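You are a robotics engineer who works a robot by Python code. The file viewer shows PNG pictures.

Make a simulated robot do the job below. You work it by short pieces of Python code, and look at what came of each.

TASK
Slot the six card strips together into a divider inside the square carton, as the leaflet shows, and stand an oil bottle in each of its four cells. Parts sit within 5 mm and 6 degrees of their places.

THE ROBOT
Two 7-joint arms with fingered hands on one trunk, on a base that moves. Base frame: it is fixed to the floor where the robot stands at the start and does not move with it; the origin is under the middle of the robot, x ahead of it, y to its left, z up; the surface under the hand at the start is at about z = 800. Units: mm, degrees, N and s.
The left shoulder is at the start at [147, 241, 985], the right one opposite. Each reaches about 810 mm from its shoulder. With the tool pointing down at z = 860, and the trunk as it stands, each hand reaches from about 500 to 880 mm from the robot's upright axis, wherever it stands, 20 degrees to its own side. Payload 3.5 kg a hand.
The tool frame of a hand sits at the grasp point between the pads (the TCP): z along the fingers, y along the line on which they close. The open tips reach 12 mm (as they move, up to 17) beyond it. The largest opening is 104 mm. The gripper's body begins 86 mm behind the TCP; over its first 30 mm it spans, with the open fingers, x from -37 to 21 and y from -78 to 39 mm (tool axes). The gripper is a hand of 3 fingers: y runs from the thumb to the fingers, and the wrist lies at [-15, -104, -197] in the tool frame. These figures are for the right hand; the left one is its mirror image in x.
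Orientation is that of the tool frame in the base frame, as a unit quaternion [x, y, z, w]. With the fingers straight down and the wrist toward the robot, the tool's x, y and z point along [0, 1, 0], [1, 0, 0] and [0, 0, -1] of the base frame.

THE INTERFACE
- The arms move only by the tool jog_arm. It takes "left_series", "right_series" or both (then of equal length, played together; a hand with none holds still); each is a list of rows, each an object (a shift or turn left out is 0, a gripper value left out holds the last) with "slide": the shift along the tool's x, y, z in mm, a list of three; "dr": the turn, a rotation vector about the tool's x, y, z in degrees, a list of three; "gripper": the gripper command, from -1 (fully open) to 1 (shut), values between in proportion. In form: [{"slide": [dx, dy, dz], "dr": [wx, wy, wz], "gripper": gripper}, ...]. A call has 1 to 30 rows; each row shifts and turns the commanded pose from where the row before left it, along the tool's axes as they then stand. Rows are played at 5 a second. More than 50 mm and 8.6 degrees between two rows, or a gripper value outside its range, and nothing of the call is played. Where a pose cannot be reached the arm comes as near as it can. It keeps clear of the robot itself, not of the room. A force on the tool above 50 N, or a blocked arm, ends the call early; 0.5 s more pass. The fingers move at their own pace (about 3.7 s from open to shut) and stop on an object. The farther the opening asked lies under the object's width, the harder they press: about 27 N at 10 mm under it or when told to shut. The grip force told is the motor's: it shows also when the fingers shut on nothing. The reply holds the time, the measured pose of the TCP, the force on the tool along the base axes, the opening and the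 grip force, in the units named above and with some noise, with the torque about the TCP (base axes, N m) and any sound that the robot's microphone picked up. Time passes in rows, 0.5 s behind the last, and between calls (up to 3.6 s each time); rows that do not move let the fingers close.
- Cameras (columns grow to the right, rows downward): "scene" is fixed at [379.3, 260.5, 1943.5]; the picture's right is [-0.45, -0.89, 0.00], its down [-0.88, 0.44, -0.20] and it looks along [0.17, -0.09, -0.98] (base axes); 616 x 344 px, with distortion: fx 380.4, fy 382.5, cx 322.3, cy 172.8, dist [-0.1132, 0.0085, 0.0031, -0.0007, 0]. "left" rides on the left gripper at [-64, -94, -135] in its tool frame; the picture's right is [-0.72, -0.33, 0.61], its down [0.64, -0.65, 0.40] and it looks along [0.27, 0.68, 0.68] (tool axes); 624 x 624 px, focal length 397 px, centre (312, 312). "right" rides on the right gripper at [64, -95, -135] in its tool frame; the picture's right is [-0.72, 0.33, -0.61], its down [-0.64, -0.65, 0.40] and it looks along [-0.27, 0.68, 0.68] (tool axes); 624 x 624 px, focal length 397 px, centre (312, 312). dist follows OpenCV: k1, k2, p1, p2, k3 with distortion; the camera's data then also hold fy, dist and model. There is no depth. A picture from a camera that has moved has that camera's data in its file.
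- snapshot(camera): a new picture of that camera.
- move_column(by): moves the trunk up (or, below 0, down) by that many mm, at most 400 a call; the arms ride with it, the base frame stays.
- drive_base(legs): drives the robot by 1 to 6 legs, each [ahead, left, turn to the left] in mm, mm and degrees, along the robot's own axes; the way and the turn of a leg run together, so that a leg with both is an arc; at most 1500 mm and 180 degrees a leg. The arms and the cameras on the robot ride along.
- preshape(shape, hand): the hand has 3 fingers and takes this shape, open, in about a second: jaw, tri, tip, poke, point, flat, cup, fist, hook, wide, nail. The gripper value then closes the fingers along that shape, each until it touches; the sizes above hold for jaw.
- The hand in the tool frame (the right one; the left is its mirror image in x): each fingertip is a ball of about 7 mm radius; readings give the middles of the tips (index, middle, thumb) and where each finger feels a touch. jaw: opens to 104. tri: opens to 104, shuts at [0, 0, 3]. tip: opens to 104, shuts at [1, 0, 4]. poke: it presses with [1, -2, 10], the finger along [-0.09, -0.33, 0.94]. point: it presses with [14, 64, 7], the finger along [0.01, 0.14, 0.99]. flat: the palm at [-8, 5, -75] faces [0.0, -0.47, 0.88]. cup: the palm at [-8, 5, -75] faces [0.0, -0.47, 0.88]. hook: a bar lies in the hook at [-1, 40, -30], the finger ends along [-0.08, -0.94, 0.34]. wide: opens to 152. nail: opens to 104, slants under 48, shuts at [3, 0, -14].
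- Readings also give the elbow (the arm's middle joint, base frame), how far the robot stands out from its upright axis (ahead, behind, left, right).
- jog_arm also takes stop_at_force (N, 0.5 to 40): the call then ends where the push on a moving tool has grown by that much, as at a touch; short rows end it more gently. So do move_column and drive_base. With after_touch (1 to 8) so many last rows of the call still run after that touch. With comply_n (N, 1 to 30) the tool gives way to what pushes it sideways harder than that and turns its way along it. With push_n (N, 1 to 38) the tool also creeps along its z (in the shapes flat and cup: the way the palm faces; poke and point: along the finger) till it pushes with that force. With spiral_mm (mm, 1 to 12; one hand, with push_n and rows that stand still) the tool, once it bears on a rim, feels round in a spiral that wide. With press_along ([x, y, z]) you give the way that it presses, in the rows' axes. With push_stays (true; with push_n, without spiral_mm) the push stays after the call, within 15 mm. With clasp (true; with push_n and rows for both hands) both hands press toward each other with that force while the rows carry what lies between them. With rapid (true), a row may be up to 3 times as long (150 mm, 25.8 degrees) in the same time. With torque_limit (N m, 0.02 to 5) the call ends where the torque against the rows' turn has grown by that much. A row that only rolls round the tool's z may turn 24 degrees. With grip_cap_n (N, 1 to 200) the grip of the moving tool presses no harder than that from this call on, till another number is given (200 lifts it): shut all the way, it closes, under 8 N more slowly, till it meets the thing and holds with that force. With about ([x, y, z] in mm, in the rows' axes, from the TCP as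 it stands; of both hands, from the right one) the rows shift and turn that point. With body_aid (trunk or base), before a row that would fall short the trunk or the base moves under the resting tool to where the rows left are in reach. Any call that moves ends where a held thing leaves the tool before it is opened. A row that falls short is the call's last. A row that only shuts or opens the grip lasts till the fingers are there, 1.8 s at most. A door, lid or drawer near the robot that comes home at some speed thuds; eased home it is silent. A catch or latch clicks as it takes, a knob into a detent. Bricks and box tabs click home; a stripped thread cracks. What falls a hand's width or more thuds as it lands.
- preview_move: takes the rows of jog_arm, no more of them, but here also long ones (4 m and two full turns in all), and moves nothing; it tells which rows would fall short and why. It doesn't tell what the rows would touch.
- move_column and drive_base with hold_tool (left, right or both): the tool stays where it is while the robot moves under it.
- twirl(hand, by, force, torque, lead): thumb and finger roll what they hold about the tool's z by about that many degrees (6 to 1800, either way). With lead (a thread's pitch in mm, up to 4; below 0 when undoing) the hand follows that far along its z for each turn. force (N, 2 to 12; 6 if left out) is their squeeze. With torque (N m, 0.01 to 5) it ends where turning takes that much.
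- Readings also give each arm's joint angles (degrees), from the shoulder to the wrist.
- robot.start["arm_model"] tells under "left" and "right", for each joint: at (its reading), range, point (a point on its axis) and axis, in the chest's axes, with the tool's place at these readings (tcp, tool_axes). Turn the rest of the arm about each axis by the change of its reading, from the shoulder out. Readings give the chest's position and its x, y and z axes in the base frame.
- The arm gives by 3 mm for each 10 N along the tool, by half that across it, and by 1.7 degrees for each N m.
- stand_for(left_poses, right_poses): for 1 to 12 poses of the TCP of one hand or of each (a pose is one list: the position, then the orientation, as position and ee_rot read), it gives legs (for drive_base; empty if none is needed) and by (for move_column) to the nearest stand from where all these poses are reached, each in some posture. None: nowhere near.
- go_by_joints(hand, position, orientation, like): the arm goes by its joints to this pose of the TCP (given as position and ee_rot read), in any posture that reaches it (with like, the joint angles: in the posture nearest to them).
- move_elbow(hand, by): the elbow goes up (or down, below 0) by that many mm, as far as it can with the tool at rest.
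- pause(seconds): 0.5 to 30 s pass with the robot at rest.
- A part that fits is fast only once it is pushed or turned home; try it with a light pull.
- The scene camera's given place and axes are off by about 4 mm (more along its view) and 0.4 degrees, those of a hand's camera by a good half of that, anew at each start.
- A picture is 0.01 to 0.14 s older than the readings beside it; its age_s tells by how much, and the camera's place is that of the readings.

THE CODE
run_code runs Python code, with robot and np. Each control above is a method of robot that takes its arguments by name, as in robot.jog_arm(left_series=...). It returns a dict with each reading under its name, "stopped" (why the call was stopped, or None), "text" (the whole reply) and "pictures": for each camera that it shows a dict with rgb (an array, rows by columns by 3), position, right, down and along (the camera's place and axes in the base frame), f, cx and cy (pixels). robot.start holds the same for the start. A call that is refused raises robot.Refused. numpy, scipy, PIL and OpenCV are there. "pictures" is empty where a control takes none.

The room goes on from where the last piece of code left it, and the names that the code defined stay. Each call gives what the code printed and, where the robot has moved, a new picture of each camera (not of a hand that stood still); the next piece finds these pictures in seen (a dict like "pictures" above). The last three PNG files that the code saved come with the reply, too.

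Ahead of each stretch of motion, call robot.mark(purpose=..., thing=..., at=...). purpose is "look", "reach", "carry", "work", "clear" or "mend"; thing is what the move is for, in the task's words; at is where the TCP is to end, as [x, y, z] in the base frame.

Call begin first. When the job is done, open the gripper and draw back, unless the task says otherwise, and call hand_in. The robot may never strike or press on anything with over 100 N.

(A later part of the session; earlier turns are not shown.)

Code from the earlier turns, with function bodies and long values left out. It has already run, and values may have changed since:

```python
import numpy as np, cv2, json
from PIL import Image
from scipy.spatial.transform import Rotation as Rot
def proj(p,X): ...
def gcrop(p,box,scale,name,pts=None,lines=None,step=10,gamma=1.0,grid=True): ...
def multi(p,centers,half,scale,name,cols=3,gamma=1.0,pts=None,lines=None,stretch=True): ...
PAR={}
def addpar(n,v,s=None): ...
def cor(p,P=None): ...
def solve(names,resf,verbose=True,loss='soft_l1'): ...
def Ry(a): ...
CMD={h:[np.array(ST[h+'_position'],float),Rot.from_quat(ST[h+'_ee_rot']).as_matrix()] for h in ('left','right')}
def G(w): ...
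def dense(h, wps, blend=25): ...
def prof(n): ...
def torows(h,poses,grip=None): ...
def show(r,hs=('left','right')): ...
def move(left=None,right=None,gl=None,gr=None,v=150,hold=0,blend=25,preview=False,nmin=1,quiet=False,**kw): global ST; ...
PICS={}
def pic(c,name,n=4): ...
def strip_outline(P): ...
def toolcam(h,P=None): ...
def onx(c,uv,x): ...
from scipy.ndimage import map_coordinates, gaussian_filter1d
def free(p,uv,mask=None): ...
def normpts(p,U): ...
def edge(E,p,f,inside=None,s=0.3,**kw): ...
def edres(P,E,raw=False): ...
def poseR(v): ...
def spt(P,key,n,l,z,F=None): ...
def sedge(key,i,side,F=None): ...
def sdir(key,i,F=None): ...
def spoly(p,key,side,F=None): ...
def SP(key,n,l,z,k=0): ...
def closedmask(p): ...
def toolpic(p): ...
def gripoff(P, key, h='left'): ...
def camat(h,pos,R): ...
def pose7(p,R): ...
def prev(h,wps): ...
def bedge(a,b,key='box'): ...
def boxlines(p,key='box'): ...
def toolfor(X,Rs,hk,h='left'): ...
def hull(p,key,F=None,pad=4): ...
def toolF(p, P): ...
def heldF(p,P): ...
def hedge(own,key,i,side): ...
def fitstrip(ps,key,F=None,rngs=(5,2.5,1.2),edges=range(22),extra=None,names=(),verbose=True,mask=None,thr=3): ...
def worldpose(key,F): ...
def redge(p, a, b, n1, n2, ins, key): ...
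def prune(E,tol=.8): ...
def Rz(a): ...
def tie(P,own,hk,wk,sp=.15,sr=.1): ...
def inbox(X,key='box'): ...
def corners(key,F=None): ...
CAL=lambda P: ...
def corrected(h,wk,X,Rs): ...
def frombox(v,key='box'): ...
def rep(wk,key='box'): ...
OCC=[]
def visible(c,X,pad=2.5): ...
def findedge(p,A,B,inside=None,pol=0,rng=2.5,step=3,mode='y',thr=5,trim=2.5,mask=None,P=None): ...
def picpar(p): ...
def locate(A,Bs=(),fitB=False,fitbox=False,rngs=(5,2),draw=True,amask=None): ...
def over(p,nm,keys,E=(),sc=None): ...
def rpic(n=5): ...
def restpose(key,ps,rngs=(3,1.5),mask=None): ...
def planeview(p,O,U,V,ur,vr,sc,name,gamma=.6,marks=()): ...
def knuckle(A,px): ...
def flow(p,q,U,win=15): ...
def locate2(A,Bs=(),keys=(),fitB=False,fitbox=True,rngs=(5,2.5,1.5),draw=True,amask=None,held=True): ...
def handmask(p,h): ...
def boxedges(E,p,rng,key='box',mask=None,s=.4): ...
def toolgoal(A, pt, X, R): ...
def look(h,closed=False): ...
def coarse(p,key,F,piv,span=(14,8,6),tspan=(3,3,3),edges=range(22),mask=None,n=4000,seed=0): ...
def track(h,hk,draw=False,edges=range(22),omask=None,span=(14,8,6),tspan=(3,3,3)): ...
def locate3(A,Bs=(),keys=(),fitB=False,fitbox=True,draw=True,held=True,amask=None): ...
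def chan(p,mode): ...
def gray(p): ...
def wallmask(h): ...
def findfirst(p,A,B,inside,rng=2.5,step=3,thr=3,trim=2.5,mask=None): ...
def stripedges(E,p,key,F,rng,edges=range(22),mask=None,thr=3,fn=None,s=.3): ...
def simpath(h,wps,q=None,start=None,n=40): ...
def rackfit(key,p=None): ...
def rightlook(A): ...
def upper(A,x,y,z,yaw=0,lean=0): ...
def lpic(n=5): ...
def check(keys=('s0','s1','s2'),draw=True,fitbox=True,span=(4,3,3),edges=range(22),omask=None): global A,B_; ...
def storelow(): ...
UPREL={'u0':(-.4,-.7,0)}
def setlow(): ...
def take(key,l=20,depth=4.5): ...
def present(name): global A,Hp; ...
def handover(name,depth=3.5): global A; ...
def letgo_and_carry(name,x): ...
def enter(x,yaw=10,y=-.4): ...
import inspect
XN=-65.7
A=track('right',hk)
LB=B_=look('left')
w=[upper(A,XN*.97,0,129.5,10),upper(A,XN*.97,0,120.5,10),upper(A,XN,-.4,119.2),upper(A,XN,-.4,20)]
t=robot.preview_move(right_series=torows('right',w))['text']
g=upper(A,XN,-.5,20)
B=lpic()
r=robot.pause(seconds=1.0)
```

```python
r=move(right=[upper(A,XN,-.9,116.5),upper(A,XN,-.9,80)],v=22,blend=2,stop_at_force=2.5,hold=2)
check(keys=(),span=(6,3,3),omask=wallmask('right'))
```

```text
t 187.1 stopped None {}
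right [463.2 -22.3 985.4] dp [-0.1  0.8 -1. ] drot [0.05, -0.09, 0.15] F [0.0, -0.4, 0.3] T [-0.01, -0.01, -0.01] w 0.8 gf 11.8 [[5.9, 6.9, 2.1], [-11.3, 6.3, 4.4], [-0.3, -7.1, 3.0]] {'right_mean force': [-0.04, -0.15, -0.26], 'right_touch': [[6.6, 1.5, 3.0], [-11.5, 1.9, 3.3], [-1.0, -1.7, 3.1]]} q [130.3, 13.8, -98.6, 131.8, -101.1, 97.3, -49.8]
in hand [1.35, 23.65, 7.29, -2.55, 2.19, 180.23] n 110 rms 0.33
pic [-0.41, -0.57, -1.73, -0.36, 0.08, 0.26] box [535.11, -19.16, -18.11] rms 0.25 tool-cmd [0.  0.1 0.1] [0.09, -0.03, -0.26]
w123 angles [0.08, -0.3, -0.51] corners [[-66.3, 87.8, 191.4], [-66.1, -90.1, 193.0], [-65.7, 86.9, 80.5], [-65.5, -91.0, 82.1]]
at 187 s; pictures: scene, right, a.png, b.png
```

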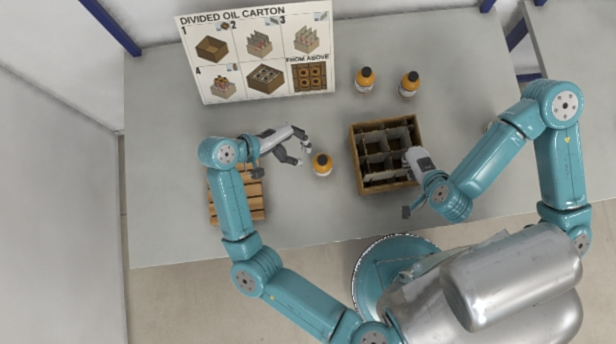

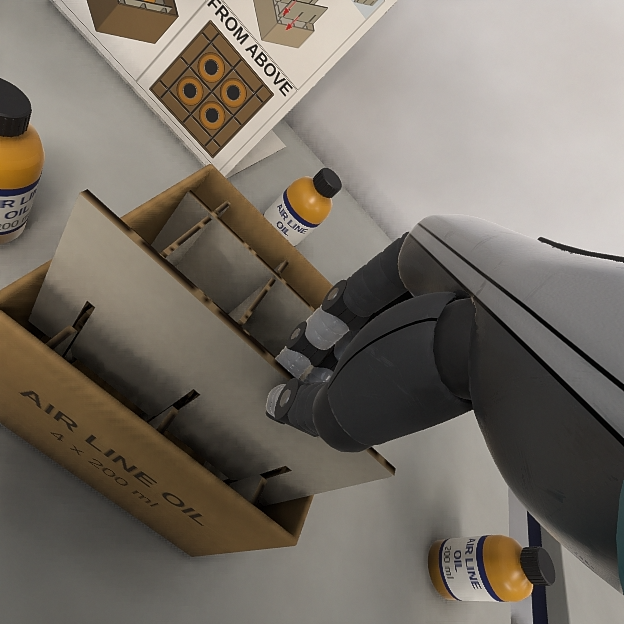

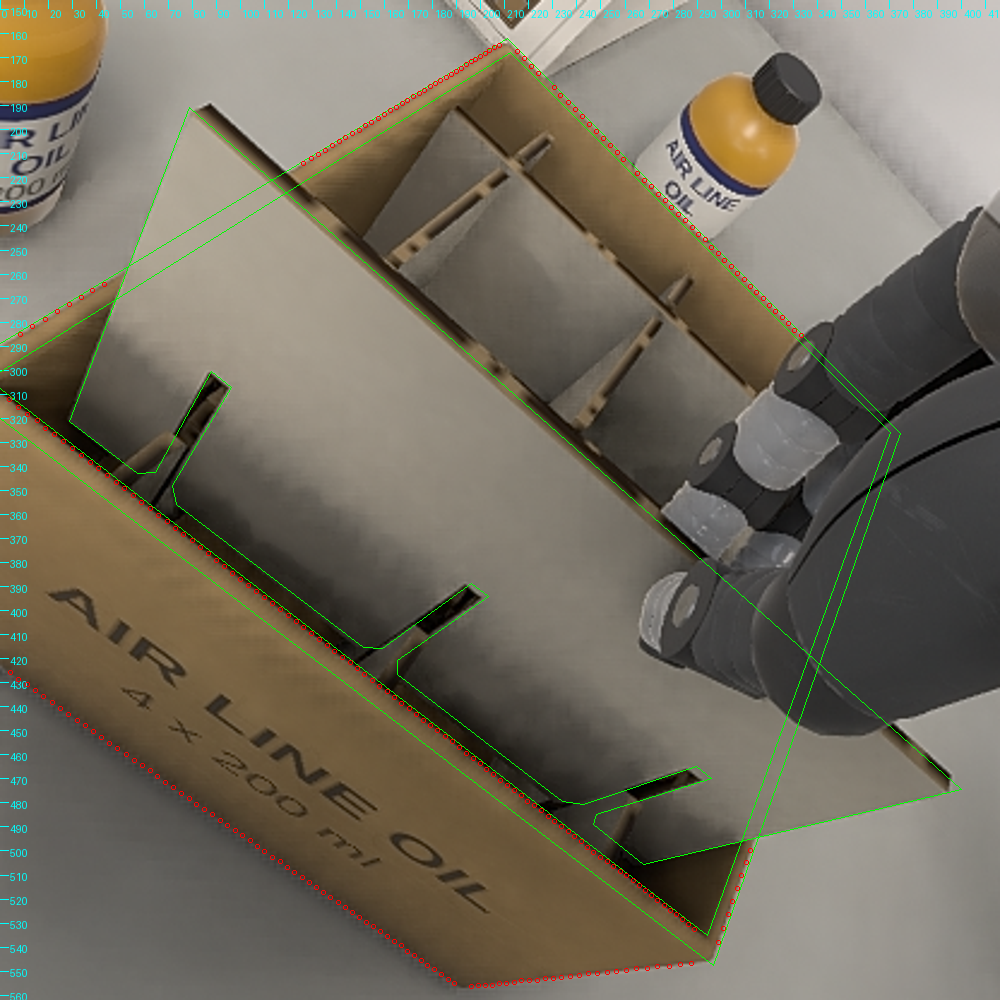

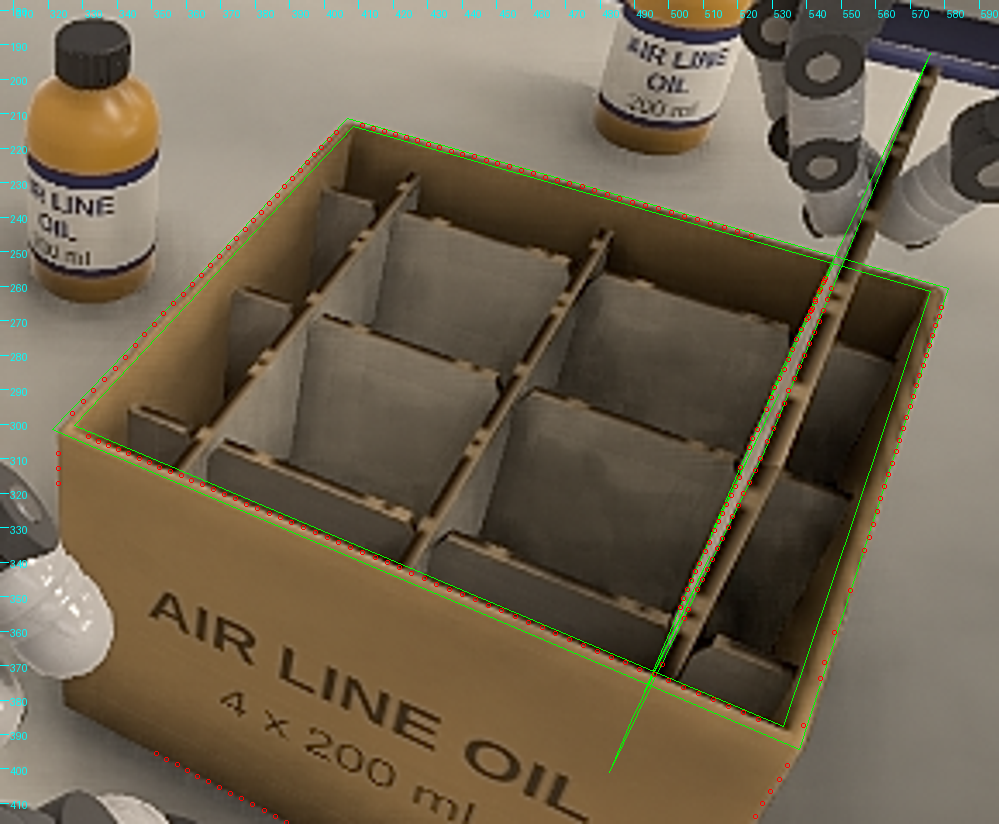

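```python
r=move(right=[(CMD['right'][0]+[0.3,0,-65],None)],v=24,stop_at_force=3,hold=2)
B=lpic(); gcrop(B,(440,180,624,400),4.5,'a.png',gamma=.8)
```

```text
t 191.1 stopped None {}
right [464.  -22.9 920.5] dp [ 0.4  0.2 -0.9] drot [0.05, -0.09, 0.15] F [0.2, -0.2, -0.2] T [0.0, -0.03, -0.03] w 0.8 gf 12.2 [[5.9, 6.9, 2.1], [-11.3, 6.3, 4.4], [-0.3, -7.1, 3.0]] {'right_mean force': [-0.09, -0.04, -0.03], 'right_touch': [[6.1, 2.2, 2.6], [-10.8, 1.2, 3.1], [-2.0, -2.2, 2.8]]} q [123.1, 10.5, -107.2, 133.0, -111.6, 95.8, -43.1]
at 191 s; pictures: scene, right, a.png
```

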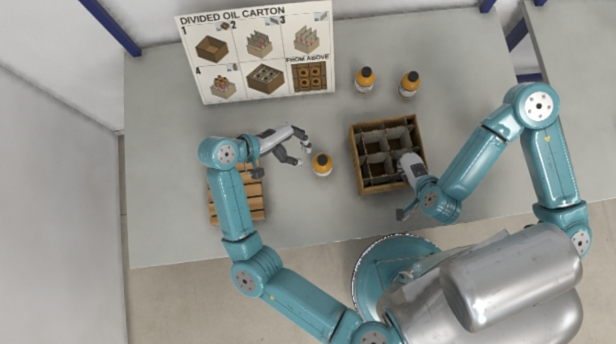

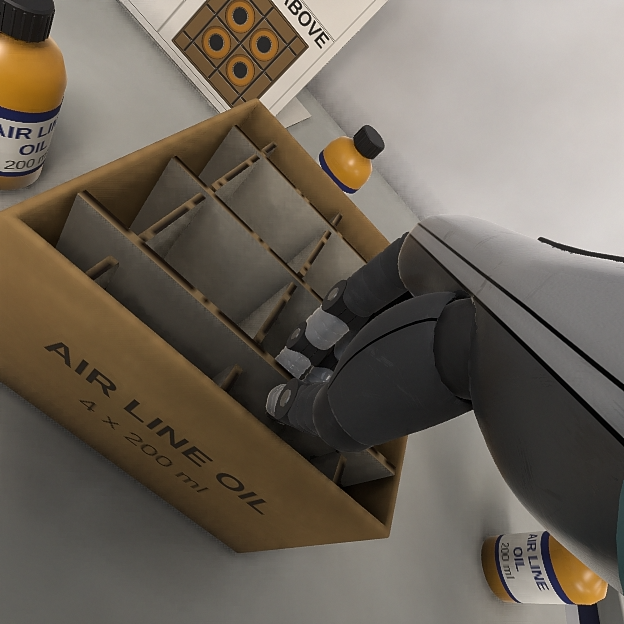

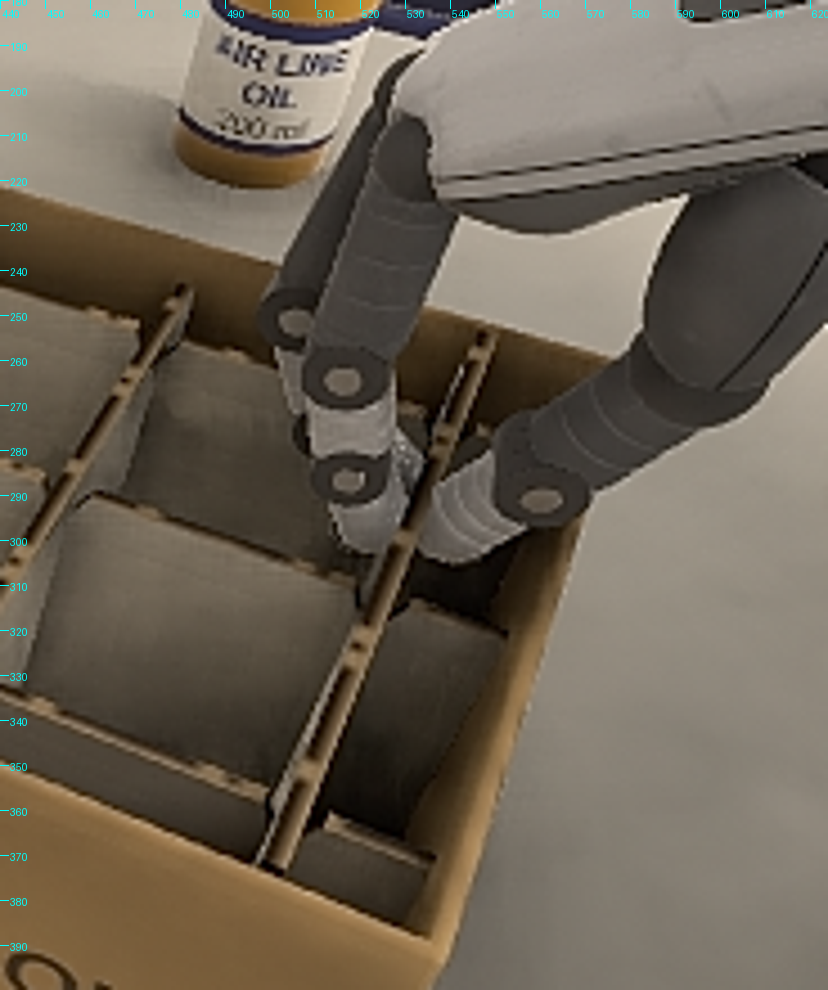

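```python
robot.mark(purpose='clear',thing='sixth card strip',at=(CMD['right'][0]+[0,0,45]).tolist())
r=move(right=[(CMD['right'][0],None)],gr=9)
r=move(right=[(CMD['right'][0]+[3,-1,45],None)],v=70)
UPREL['u2']=(-65.7,-.6,0); addpar('u2',np.zeros(6),1); OCC.append('u2'); setlow()
B=lpic(); gcrop(B,(310,190,600,480),3.4,'a.png',gamma=.8)
RV0=look('right')
```

```text
t 192.3 stopped None {}
right [464.  -22.9 920.6] dp [ 0.4  0.2 -0.8] drot [0.05, -0.1, 0.06] F [0.5, -0.8, 0.6] T [0.02, -0.02, -0.02] w 9.9 gf 0.0 [[5.3, 10.5, 3.7], [-11.2, 10.8, 4.0], [0.2, -11.3, 3.5]] {'right_mean force': [-0.19, -0.2, -0.13]} q [123.1, 10.5, -107.1, 133.0, -111.6, 95.9, -43.1]
t 193.7 stopped None {}
right [467.7 -23.7 966.9] dp [1.1 0.4 0.5] drot [0.05, -0.09, 0.15] F [-0.6, -0.3, -0.1] T [-0.01, 0.01, 0.08] w 9.1 gf 0.1 [[5.7, 10.8, 4.5], [-11.2, 10.8, 4.0], [-0.7, -13.0, 2.7]] {} q [127.9, 13.4, -101.0, 132.3, -104.6, 96.9, -48.4]
at 194 s; pictures: scene, right, a.png
```

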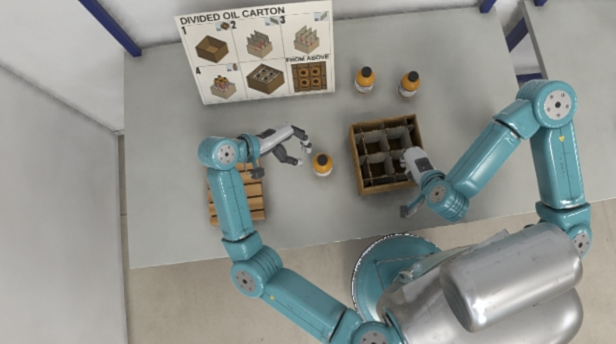

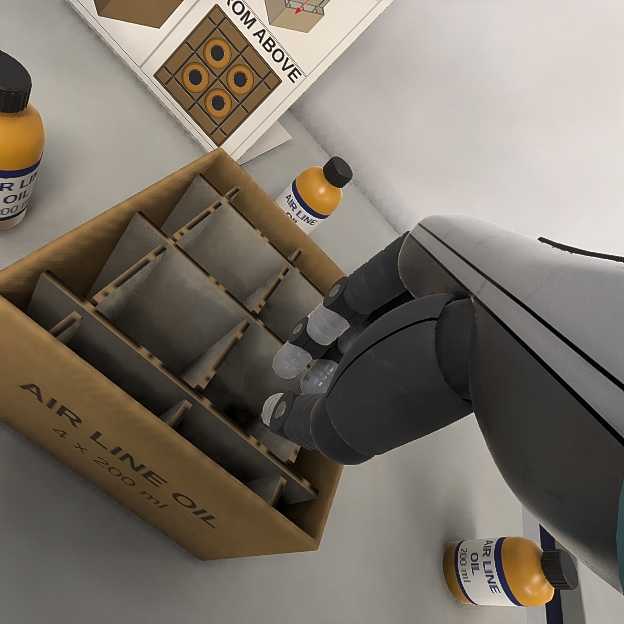

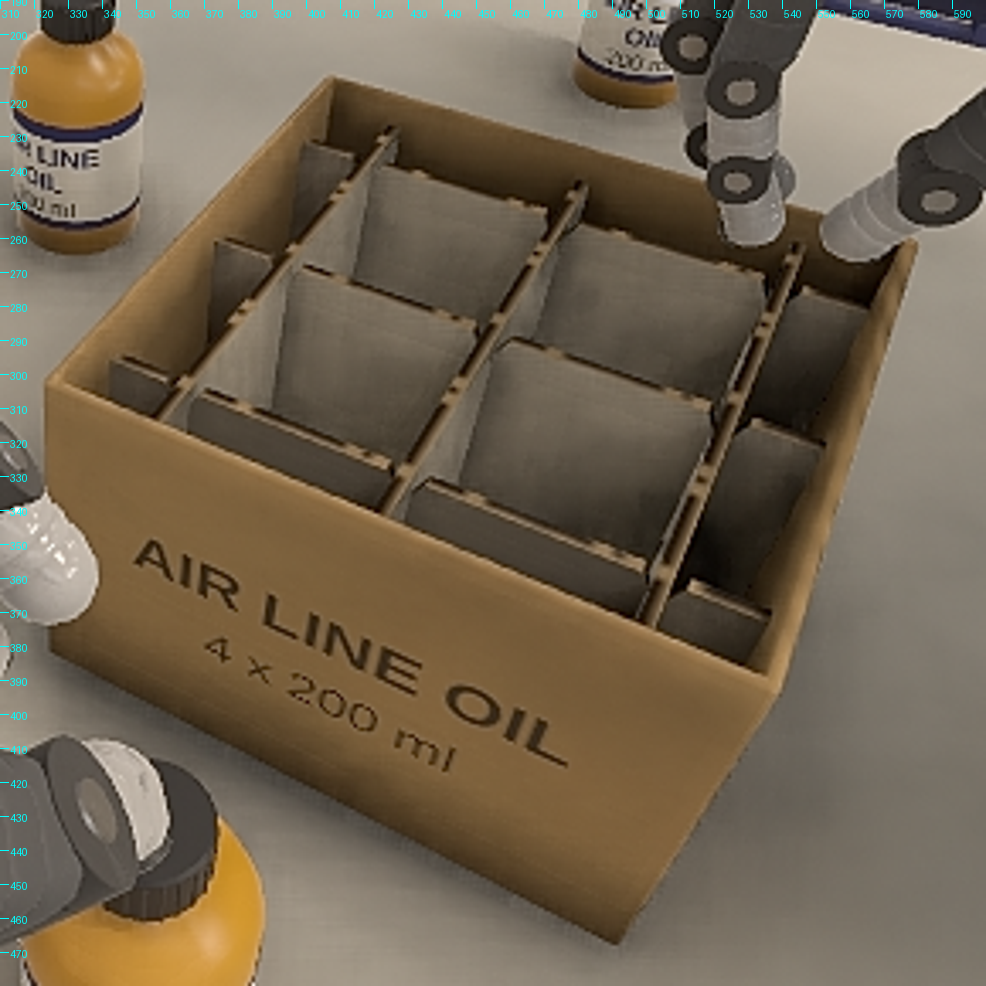

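```python
LB0=LB
locate3(RV0,[lpic()],[],fitbox=True,held=False,draw=False)
gcrop(RV0,(435,520,590,620),6.4,'a.png',gamma=.7)
gcrop(PICS['A114'],(0,135,80,280),7,'b.png',gamma=.7)
gcrop(LB0,(300,400,400,535),7,'c.png',gamma=.7)
```

```text
pic [-0.69, 0.34, -1.63, -0.09, 0.09, 0.07] box [534.9, -19.16, -17.8] rms 0.2 tool-cmd [-0.3 -0.6  0.5] [0.16, -0.12, 0.02]
at 194 s; pictures: a.png, b.png, c.png
```

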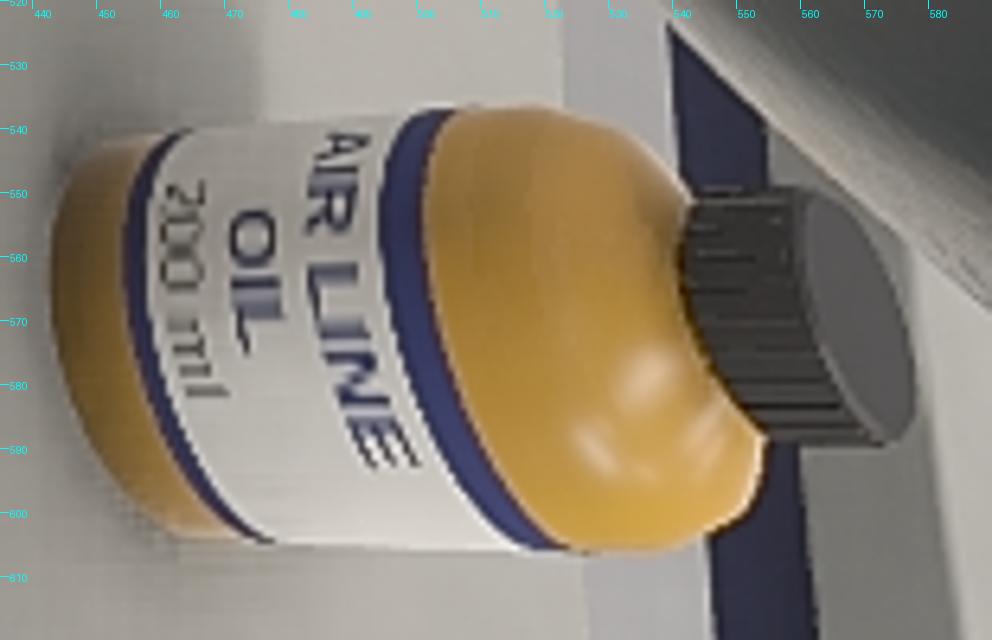

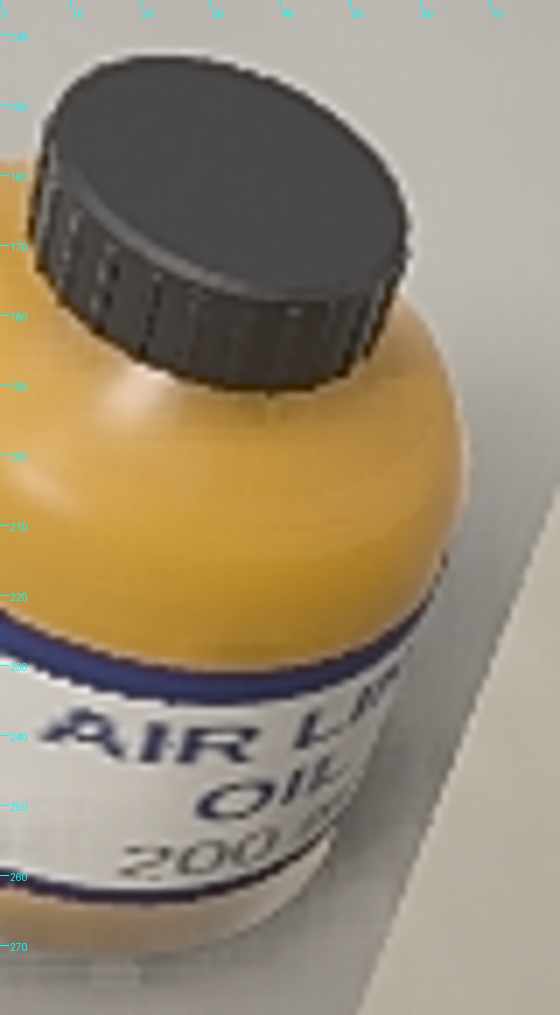

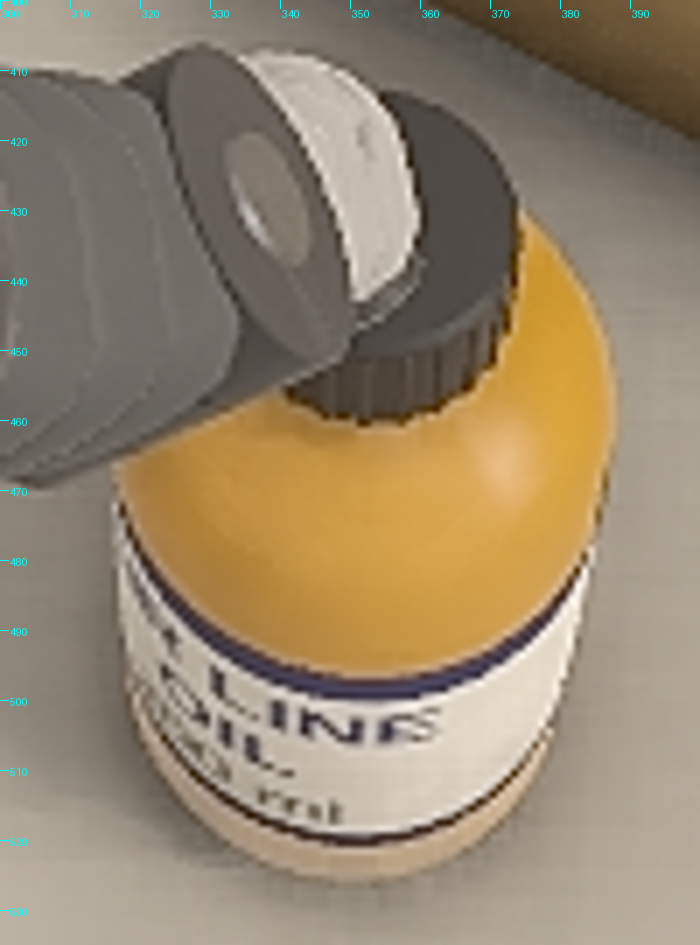

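```python
addpar('bd',[14.3,27.2,113,98,64,58,14,11.5],[3,3,10,10,10,10,10,10])  # rc, rb, cap top, cap bottom, band edges
def botR(b): return Rot.from_rotvec(np.radians([b[3],b[4],0])).as_matrix()
def botframe(P,k,F=None):
    b=P[k]
    if len(b)==2: b=np.r_[b,P['zt'][0],0,0]
    R=botR(b); o=b[:3]
    if F is not None:
        R=np.diag([1,-1,-1.])@R; o=o-R@[0,0,105.]   # in hand: b[:3] is the axis point 105 above the base
    return o,R
def botpts(P,k,ring,th,F=None):
    d=P['bd']; r=d[0] if ring<2 else d[1]; z=d[2+ring]
    if ring==0: r=r-.35; z=z-.25
    o,R=botframe(P,k,F); return o+np.c_[r*np.cos(th),r*np.sin(th),np.full(len(th),z)]@R.T
POL=[1,-1,1,-1,1,-1]  # sign of brightness step going up the bottle
def botedges(E,p,k,rng,F=None,rings=range(6),mask=None,thr=6,vis=True,arc=68):
    c=cor(p); o,R=botframe(PAR,k,F); v=R.T@(c['position']-o); a0=np.arctan2(v[1],v[0]); img=chan(p,'y'); s=np.arange(-rng-1.5,rng+1.51,.25)
    for ring in rings:
        th=a0+np.radians(np.linspace(-arc,arc,28)) if ring>1 else (a0+np.radians(np.linspace(-85,85,24))+(np.pi if ring==0 else 0))
        X=botpts(PAR,k,ring,th,F)
        if ((X-c['position'])@c['along']).min()<20: continue
        U=proj(c,X); T=proj(c,botpts(PAR,k,ring,th+1e-3,F))-U; T/=np.linalg.norm(T,axis=1)[:,None]; N=np.c_[-T[:,1],T[:,0]]
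        if ring>1: N*=np.sign(((proj(c,X+R[:,2])-U)*N).sum(1))[:,None]*POL[ring]
        else: N*=np.sign(((U-proj(c,o+R@[0,0,PAR['bd'][2+ring]]))*N).sum(1))[:,None]
        ok=visible(c,X) if (vis and F is None) else np.ones(len(X),bool)
        out=[]
        for t,u,n,d,g_ in zip(th,U,N,T,ok):
            if not g_ or not free(p,u,mask): continue
            g=0
            for kk in (-.7,0,.7):
                q=u+kk*d+s[:,None]*n; g=g+map_coordinates(img,[q[:,1]-.5,q[:,0]-.5],order=1,mode='nearest')/3
            g=gaussian_filter1d(g,2,order=1)*4; i=int(np.argmax(g[6:-6]))+6
            if g[i]<thr or g[i]<g[i-1] or g[i]<g[i+1]: continue
            out.append(np.r_[t,u+(s[i]+.125*(g[i-1]-g[i+1])/(g[i-1]-2*g[i]+g[i+1]-1e-9))*n,n])
        if len(out)>2:
            out=np.array(out); E.append((p,k,F,ring,out,.3*max(1,np.sqrt(len(out)/4))))
def botres(P,E,raw=False):
    cache={}; r=[]
    for p,k,F,ring,o,s in E:
        if id(p) not in cache: cache[id(p)]=cor({kk:vv for kk,vv in p.items() if kk in('position','right','down','along','f','fy','cx','cy','cam','id','dist')},P)
        r.append(((proj(cache[id(p)],botpts(P,k,ring,o[:,0],F))-o[:,1:3])*o[:,3:5]).sum(1)/(1 if raw else s))
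    return r if raw else np.concatenate(r)
def botprune(E,tol=.8):
    out=[]
    for e,r_ in zip(E,botres(PAR,E,True)):
        k=np.abs(r_)<tol
        if k.sum()>=max(2,.4*len(k)): out.append(e[:4]+(e[4][k],e[5]))
    return out
def botlines(p,k,F=None):
    c=cor(p); th=np.linspace(0,2*np.pi,49); o,R=botframe(PAR,k,F); v=R.T@(c['position']-o); a0=np.arctan2(v[1],v[0]); ta=a0+np.linspace(-1.5,1.5,25)
    L=[proj(c,botpts(PAR,k,ring,th if ring==0 else ta,F)) for ring in range(6)]
    L.append(proj(c,o+np.c_[PAR['bd'][1]*np.cos(ta),PAR['bd'][1]*np.sin(ta),0*ta]@R.T)); return L
def botview(items,name,E=(),size=330,cols=3,gamma=.7):
    ims=[]
    for it in items:
        p,k=it[:2]; F=it[2] if len(it)>2 else None
        L=botlines(p,k,F); U=np.vstack(L); c=(U.min(0)+U.max(0))/2; h=int((U.max(0)-U.min(0)).max()/2+10); c=c.astype(int)
        pts=[e[4][:,1:3] for e in E if e[0] is p and e[1]==k]
        ims.append(gcrop(p,(c[0]-h,c[1]-h,c[0]+h,c[1]+h),size/(2*h),'_t.jpg',lines=L,pts=np.vstack(pts) if pts else None,gamma=gamma,step=20))
    cols=min(cols,len(ims)); W=Image.new('RGB',(size*cols,size*-(-len(ims)//cols)))
    for i,im in enumerate(ims): W.paste(im,(size*(i%cols),size*(i//cols)))
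    W.save(name)
for k,v in dict(b1=(777,-80),b2=(702.5,-197),b3=(599.7,155.6),b4=(456,-377)).items(): addpar(k,v,20)
print([ (k,np.round(PICS[k]['position']).tolist(),PICS[k]['cam'],bool(np.any(PAR.get(PICS[k].get('id'),0)))) for k in PICS])
botview([(RV0,'b4'),(RV0,'b1'),(PICS['A114'],'b3'),(LB0,'b1'),(LB0,'b2'),(LB0,'b3'),(LB0,'b4'),(PICS['A114'],'b1'),(PICS['A123'],'b4')],'a.png')
```

```text
[('L1', [423.0, 384.0, 1188.0], 'left', True), ('L2', [485.0, 434.0, 1102.0], 'left', True), ('L3', [483.0, 435.0, 1054.0], 'left', True), ('L4', [483.0, 435.0, 1055.0], 'left', False), ('L5', [484.0, 436.0, 1087.0], 'left', False), ('L6', [485.0, 434.0, 1215.0], 'left', False), ('R1', [372.0, -19.0, 1389.0], 'right', True), ('L7', [479.0, 239.0, 1198.0], 'left', True), ('R2', [417.0, -294.0, 1219.0], 'right', True), ('L8', [519.0, 93.0, 1174.0], 'left', True), ('R3', [417.0, -293.0, 1219.0], 'right', True), ('A11', [525.0, 93.0, 1149.0], 'left', True), ('B11', [417.0, -293.0, 1219.0], 'right', True), ('B12', [417.0, -293.0, 1219.0], 'right', True), ('A13', [526.0, 94.0, 1045.0], 'left', True), ('B14', [417.0, -293.0, 1219.0], 'right', True), ('A15', [524.0, 93.0, 1041.0], 'left', True), ('B16', [417.0, -293.0, 1219.0], 'right', True), ('A17', [524.0, 93.0, 1041.0], 'left', True), ('B18', [417.0, -293.0, 1219.0], 'right', True), ('A19', [524.0, 93.0, 1041.0], 'left', True), ('B20', [417.0, -293.0, 1219.0], 'right', True), ('A21', [524.0, 93.0, 1041.0], 'left', True), ('B22', [417.0, -293.0, 1219.0], 'right', True), ('B23', [417.0, -293.0, 1219.0], 'right', True), ('K24', [523.0, 421.0, 1090.0], 'left', False), ('A25', [523.0, 420.0, 1055.0], 'left', False), ('A26', [502.0, 30.0, 1175.0], 'left', True), ('B27', [417.0, -293.0, 1219.0], 'right', True), ('A28', [503.0, 29.0, 1152.0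], 'left', True), ('B29', [417.0, -293.0, 1219.0], 'right', True), ('A30', [504.0, 30.0, 1050.0], 'left', True), ('B31', [417.0, -293.0, 1219.0], 'right', True), ('A32', [513.0, 54.0, 1029.0], 'left', True), ('B33', [417.0, -293.0, 1219.0], 'right', True), ('A34', [515.0, 54.0, 1027.0], 'left', True), ('B35', [417.0, -293.0, 1219.0], 'right', True), ('A36', [515.0, 54.0, 1027.0], 'left', True), ('B37', [417.0, -293.0, 1219.0], 'right', True), ('A38', [516.0, 74.0, 985.0], 'left', True), ('B39', [417.0, -293.0, 1219.0], 'right', True), ('A40', [516.0, 74.0, 985.0], 'left', True), ('B41', [417.0, -293.0, 1219.0], 'right', True), ('A42', [516.0, 74.0, 985.0], 'left', True), ('B43', [417.0, -293.0, 1219.0], 'right', True), ('B44', [417.0, -293.0, 1219.0], 'right', True), ('B45', [417.0, -293.0, 1219.0], 'right', True), ('K46', [563.0, 408.0, 1091.0], 'left', False), ('A47', [544.0, 158.0, 1172.0], 'left', True), ('B48', [417.0, -293.0, 1219.0], 'right', True), ('A49', [544.0, 158.0, 1172.0], 'left', True), ('B50', [417.0, -293.0, 1219.0], 'right', True), ('A51', [521.0, 122.0, 1177.0], 'left', True), ('B52', [417.0, -293.0, 1219.0], 'right', True), ('A53', [518.0, 116.0, 1164.0], 'left', True), ('B54', [417.0, -293.0, 1219.0], 'right', True), ('A55', [519.0, 116.0, 1170.0], 'left', True), ('B56', [417.0, -293.0, 1219.0], 'right', True), ('A57', [516.0, 107.0, 1164.0], 'left', True), ('B58', [417.0, -293.0, 1219.0], 'right', True), ('A59', [539.0, 116.0, 1063.0], 'left', True), ('B60', [417.0, -293.0, 1219.0], 'right', True), ('A61', [539.0, 116.0, 1063.0], 'left', True), ('B62', [417.0, -293.0, 1219.0], 'right', True), ('A63', [539.0, 116.0, 1063.0], 'left', True), ('B64', [417.0, -293.0, 1219.0], 'right', True), ('A65', [539.0, 119.0, 1056.0], 'left', True), ('B66', [417.0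, -293.0, 1219.0], 'right', True), ('A67', [538.0, 118.0, 1054.0], 'left', True), ('B68', [417.0, -293.0, 1219.0], 'right', True), ('A69', [530.0, 104.0, 1071.0], 'left', True), ('B70', [417.0, -293.0, 1219.0], 'right', True), ('B71', [417.0, -293.0, 1219.0], 'right', True), ('K72', [600.0, 395.0, 1077.0], 'left', False), ('A73', [430.0, 359.0, 1103.0], 'left', False), ('H74', [492.0, -41.0, 1167.0], 'right', False), ('A75', [494.0, 3.0, 1165.0], 'right', False), ('A76', [494.0, 3.0, 1165.0], 'right', False), ('A77', [458.0, 52.0, 1175.0], 'right', True), ('A78', [546.0, 297.0, 1176.0], 'left', True), ('A79', [443.0, 39.0, 1154.0], 'right', True), ('B80', [546.0, 297.0, 1176.0], 'left', True), ('A81', [454.0, 55.0, 1152.0], 'right', True), ('B82', [546.0, 297.0, 1176.0], 'left', True), ('A83', [454.0, 56.0, 1098.0], 'right', True), ('B84', [546.0, 297.0, 1176.0], 'left', True), ('A85', [453.0, 54.0, 1069.0], 'right', True), ('B86', [546.0, 297.0, 1176.0], 'left', True), ('A87', [453.0, 53.0, 1038.0], 'right', False), ('B88', [546.0, 297.0, 1176.0], 'left', True), ('A89', [452.0, 53.0, 1127.0], 'right', True), ('B90', [546.0, 297.0, 1176.0], 'left', True), ('A91', [609.0, 319.0, 1176.0], 'left', False), ('A92', [515.0, 72.0, 1127.0], 'right', False), ('K93', [637.0, 381.0, 1080.0], 'left', False), ('A94', [475.0, 375.0, 1103.0], 'left', False), ('H95', [536.0, -24.0, 1167.0], 'right', False), ('A96', [519.0, 19.0, 1153.0], 'right', False), ('A97', [519.0, 18.0, 1154.0], 'right', False), ('A98', [493.0, 9.0, 1170.0], 'right', True), ('A99', [580.0, 302.0, 1178.0], 'left', True), ('A100', [493.0, 6.0, 1158.0], 'right', True), ('B101', [580.0, 302.0, 1178.0], 'left', True), ('A102', [501.0, 21.0, 1156.0], 'right', True), ('B103', [580.0, 302.0, 1178.0], 'left', True), ('A104',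 [502.0, 20.0, 1061.0], 'right', False), ('B105', [580.0, 302.0, 1178.0], 'left', True), ('A106', [502.0, 20.0, 1061.0], 'right', False), ('B107', [580.0, 302.0, 1178.0], 'left', True), ('K108', [674.0, 367.0, 1080.0], 'left', False), ('A109', [501.0, 21.0, 1136.0], 'right', False), ('A110', [473.0, 375.0, 1104.0], 'left', False), ('H111', [536.0, -24.0, 1167.0], 'right', False), ('A112', [531.0, 14.0, 1153.0], 'right', False), ('A113', [531.0, 14.0, 1153.0], 'right', False), ('A114', [376.0, 52.0, 1174.0], 'right', True), ('A115', [580.0, 303.0, 1176.0], 'left', True), ('A116', [370.0, 42.0, 1158.0], 'right', True), ('B117', [580.0, 303.0, 1176.0], 'left', True), ('A118', [377.0, 58.0, 1156.0], 'right', True), ('B119', [580.0, 303.0, 1176.0], 'left', True), ('A120', [380.0, 62.0, 1156.0], 'right', True), ('B121', [580.0, 303.0, 1176.0], 'left', True), ('B122', [580.0, 303.0, 1176.0], 'left', True), ('A123', [381.0, 64.0, 1115.0], 'right', True), ('B124', [580.0, 303.0, 1176.0], 'left', True), ('B125', [580.0, 303.0, 1176.0], 'left', True), ('B126', [580.0, 303.0, 1176.0], 'left', True), ('A127', [384.0, 62.0, 1096.0], 'right', True), ('B128', [580.0, 303.0, 1176.0], 'left', True)]
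at 194 s; pictures: a.png
```

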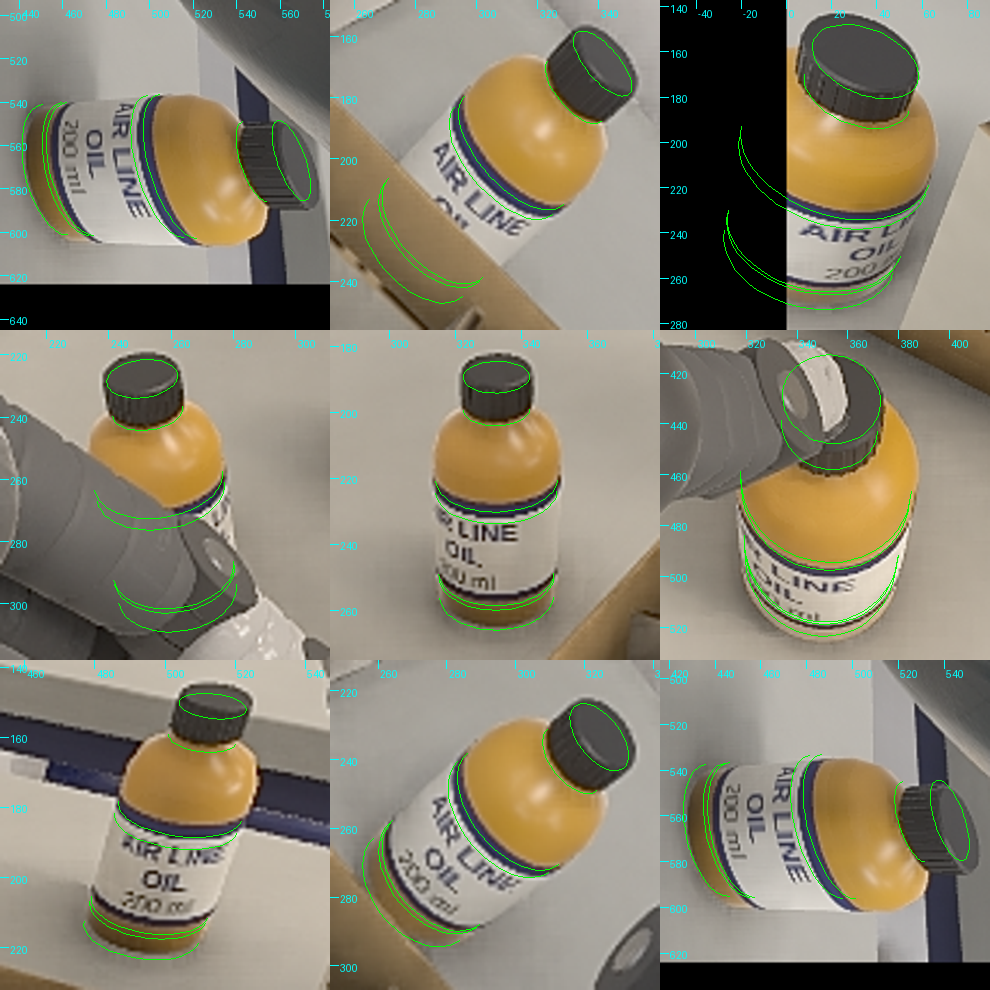

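```python
PAR['bd'][:]=[15,27.2,115,99,67.5,61.5,16.5,14]
use=['L7','A11','A13','A26','A30','A38','A47','A59','A69','R3','A77','A78','A81','A85','A89','A98','A99','A102','A114','A115','A120','A127']
def botseen(p,k):
    c=cor(p); o,R=botframe(PAR,k); v=c['position']-o; v[2]=0; v/=np.linalg.norm(v)
    X=np.array([o+[0,0,78]+27*v,o+[0,0,115]])
    if ((X-c['position'])@c['along']).min()<30: return False
    U=proj(c,X)
    if U.min()<6 or U.max()>618: return False
    a,b=[np.asarray(p['rgb'],float)[int(u[1]),int(u[0])] for u in U]
    return a[0]>1.9*a[2] and a[0]>90 and b.max()<75 and all(free(p,u) for u in U)
items=[(PICS[n],k) for n in use for k in ('b1','b2','b3','b4') if botseen(PICS[n],k)]
print([(n,k) for n in use for k in ('b1','b2','b3','b4') if botseen(PICS[n],k)])
for rng in (3.5,2.5,1.5):
    E=[]
    for p,k in items: botedges(E,p,k,rng,vis=False,thr=10)
    solve(['bd','b1','b2','b3','b4'],lambda P:botres(P,E),verbose=False)
E=botprune(E,1.0); solve(['bd','b1','b2','b3','b4'],lambda P:botres(P,E))
print(np.std(np.concatenate(botres(PAR,E,True))))
botview(items[:16],'a.png',E,size=250,cols=4); botview(items[-16:],'b.png',E,size=250,cols=4)
```

```text
[('L7', 'b2'), ('L7', 'b4'), ('A11', 'b4'), ('A13', 'b4'), ('A26', 'b2'), ('A26', 'b4'), ('A30', 'b2'), ('A30', 'b4'), ('A47', 'b1'), ('A47', 'b4'), ('A59', 'b4'), ('A69', 'b4'), ('R3', 'b3'), ('A77', 'b1'), ('A77', 'b4'), ('A78', 'b2'), ('A78', 'b4'), ('A81', 'b1'), ('A81', 'b4'), ('A85', 'b1'), ('A85', 'b4'), ('A89', 'b1'), ('A89', 'b4'), ('A98', 'b1'), ('A99', 'b2'), ('A99', 'b4'), ('A102', 'b1'), ('A114', 'b1'), ('A114', 'b3'), ('A115', 'b2'), ('A115', 'b4'), ('A120', 'b1'), ('A120', 'b4'), ('A127', 'b1'), ('A127', 'b4')]
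bd [14.52, 28.37, 116.03, 99.35, 68.61, 61.56, 20.77, 16.94] +- [0.05, 0.06, 0.08, 0.09, 0.08, 0.08, 0.1, 0.1]
b1 [777.33, -80.4] +- [0.1, 0.06]
b2 [702.13, -197.0] +- [0.08, 0.1]
b3 [599.58, 157.38] +- [0.11, 0.08]
b4 [455.28, -378.57] +- [0.04, 0.13]
rms 0.5552508371120402 4482
0.40486681214281606
at 194 s; pictures: a.png, b.png
```

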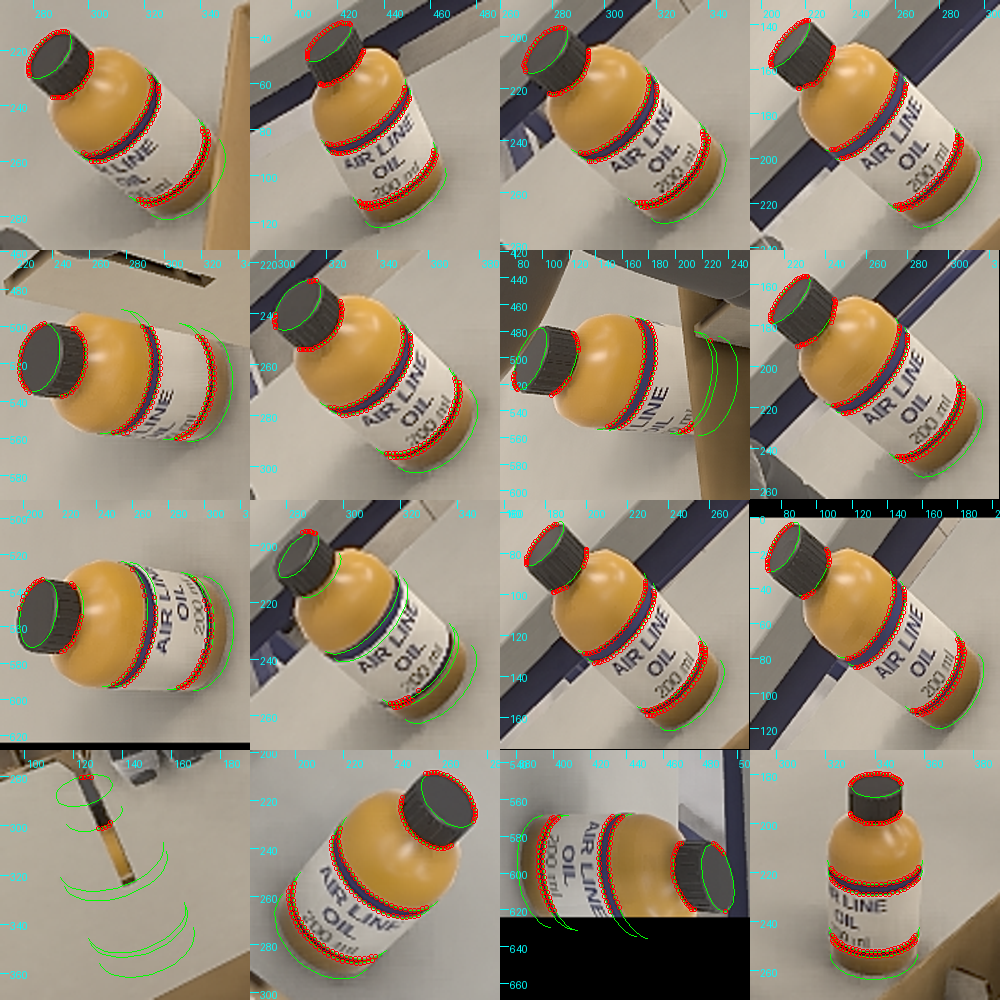

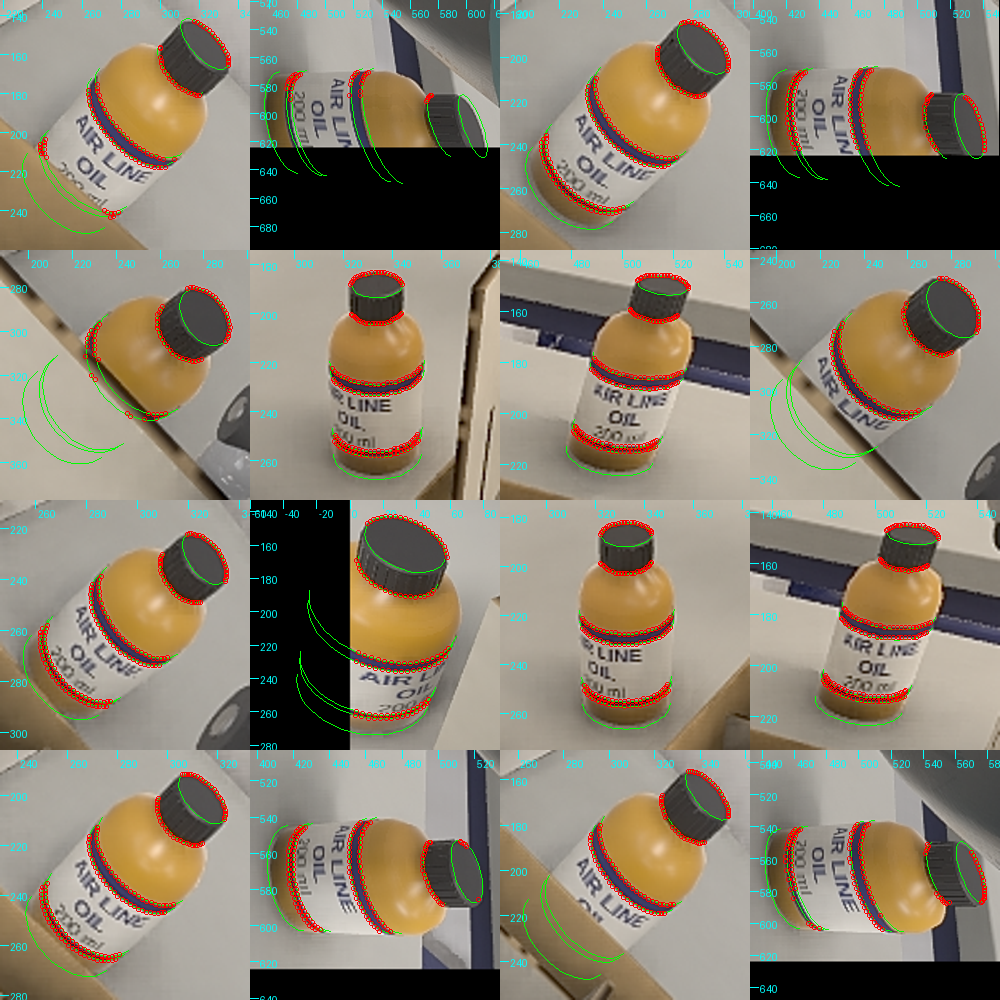

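```python
def profile(p,k,zs):
    c=cor(p); o,R=botframe(PAR,k); a=np.asarray(p['rgb'],float); sat=(a[...,0]-a[...,2])/(a[...,0]+a[...,2]+5)
    out=[]
    v=c['position']-o; a0=np.arctan2(v[1],v[0]); D=np.hypot(*v[:2])
    for z in zs:
        rr=[]
        for sg in (-1,1):
            rs=np.arange(8,36,.1); th=a0+sg*np.arccos(rs/D)
            U=proj(c,o+np.c_[rs*np.cos(th),rs*np.sin(th),np.full(len(rs),z)])
            g=map_coordinates(a[...,2],[U[:,1]-.5,U[:,0]-.5],order=1,mode='nearest'); g=gaussian_filter1d(g,5,order=1); rr.append(rs[np.argmax(g)])
        out.append(round(np.mean(rr),1))
    return out
zs=[4,8,12,65,71,74,77,80,83,86,89,92,95,102,106,110]
print(zs)
for n,k in [('A26','b2'),('A30','b2'),('A47','b1'),('A77','b1'),('A89','b1'),('A114','b1'),('A115','b2'),('A69','b4'),('A127','b4'),('A127','b1')]: print(n,k,[float(x) for x in profile(PICS[n],k,zs)])
botview([(PICS['A38'],'b4'),(PICS['A38'],'b2'),(PICS['A87'],'b1'),(PICS['A104'],'b1')],'a.png',size=500,cols=2)
```

```text
[4, 8, 12, 65, 71, 74, 77, 80, 83, 86, 89, 92, 95, 102, 106, 110]
A26 b2 [24.4, 24.5, 18.4, 25.8, 25.9, 25.6, 25.8, 25.3, 24.9, 24.5, 17.4, 18.2, 14.0, 15.5, 15.5, 15.5]
A30 b2 [26.0, 25.7, 23.0, 28.4, 27.7, 27.7, 27.7, 27.1, 26.2, 25.0, 24.0, 22.1, 11.6, 15.4, 15.5, 15.4]
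A47 b1 [20.7, 26.5, 20.4, 28.5, 28.4, 27.8, 27.8, 27.7, 27.1, 26.5, 25.5, 24.4, 17.9, 15.5, 15.4, 15.5]
A77 b1 [26.0, 20.2, 19.0, 28.6, 27.5, 27.5, 27.3, 27.0, 26.4, 25.6, 24.6, 17.9, 13.6, 15.3, 15.3, 15.3]
A89 b1 [19.0, 26.8, 18.6, 28.5, 27.9, 27.6, 27.7, 27.2, 26.4, 25.5, 24.6, 23.7, 13.0, 15.4, 15.4, 15.4]
A114 b1 [18.0, 21.7, 18.6, 28.6, 28.8, 27.6, 27.7, 27.1, 26.3, 25.2, 24.4, 9.2, 13.4, 15.4, 15.3, 15.5]
A115 b2 [23.7, 21.9, 21.9, 28.7, 27.7, 27.5, 27.5, 26.8, 25.9, 25.1, 24.2, 22.0, 19.2, 15.0, 15.8, 15.5]
A69 b4 [26.8, 25.6, 27.0, 25.5, 26.9, 26.7, 26.7, 26.4, 25.4, 24.0, 23.0, 20.2, 13.1, 15.4, 15.3, 15.3]
A127 b4 [26.6, 17.6, 27.7, 28.4, 27.9, 27.8, 27.7, 27.1, 25.9, 24.5, 17.7, 20.9, 14.0, 25.3, 23.4, 20.6]
A127 b1 [32.5, 29.8, 26.2, 28.8, 27.8, 27.7, 27.5, 26.9, 25.9, 24.9, 23.7, 20.7, 12.4, 15.4, 15.5, 15.4]
at 194 s; pictures: a.png
```

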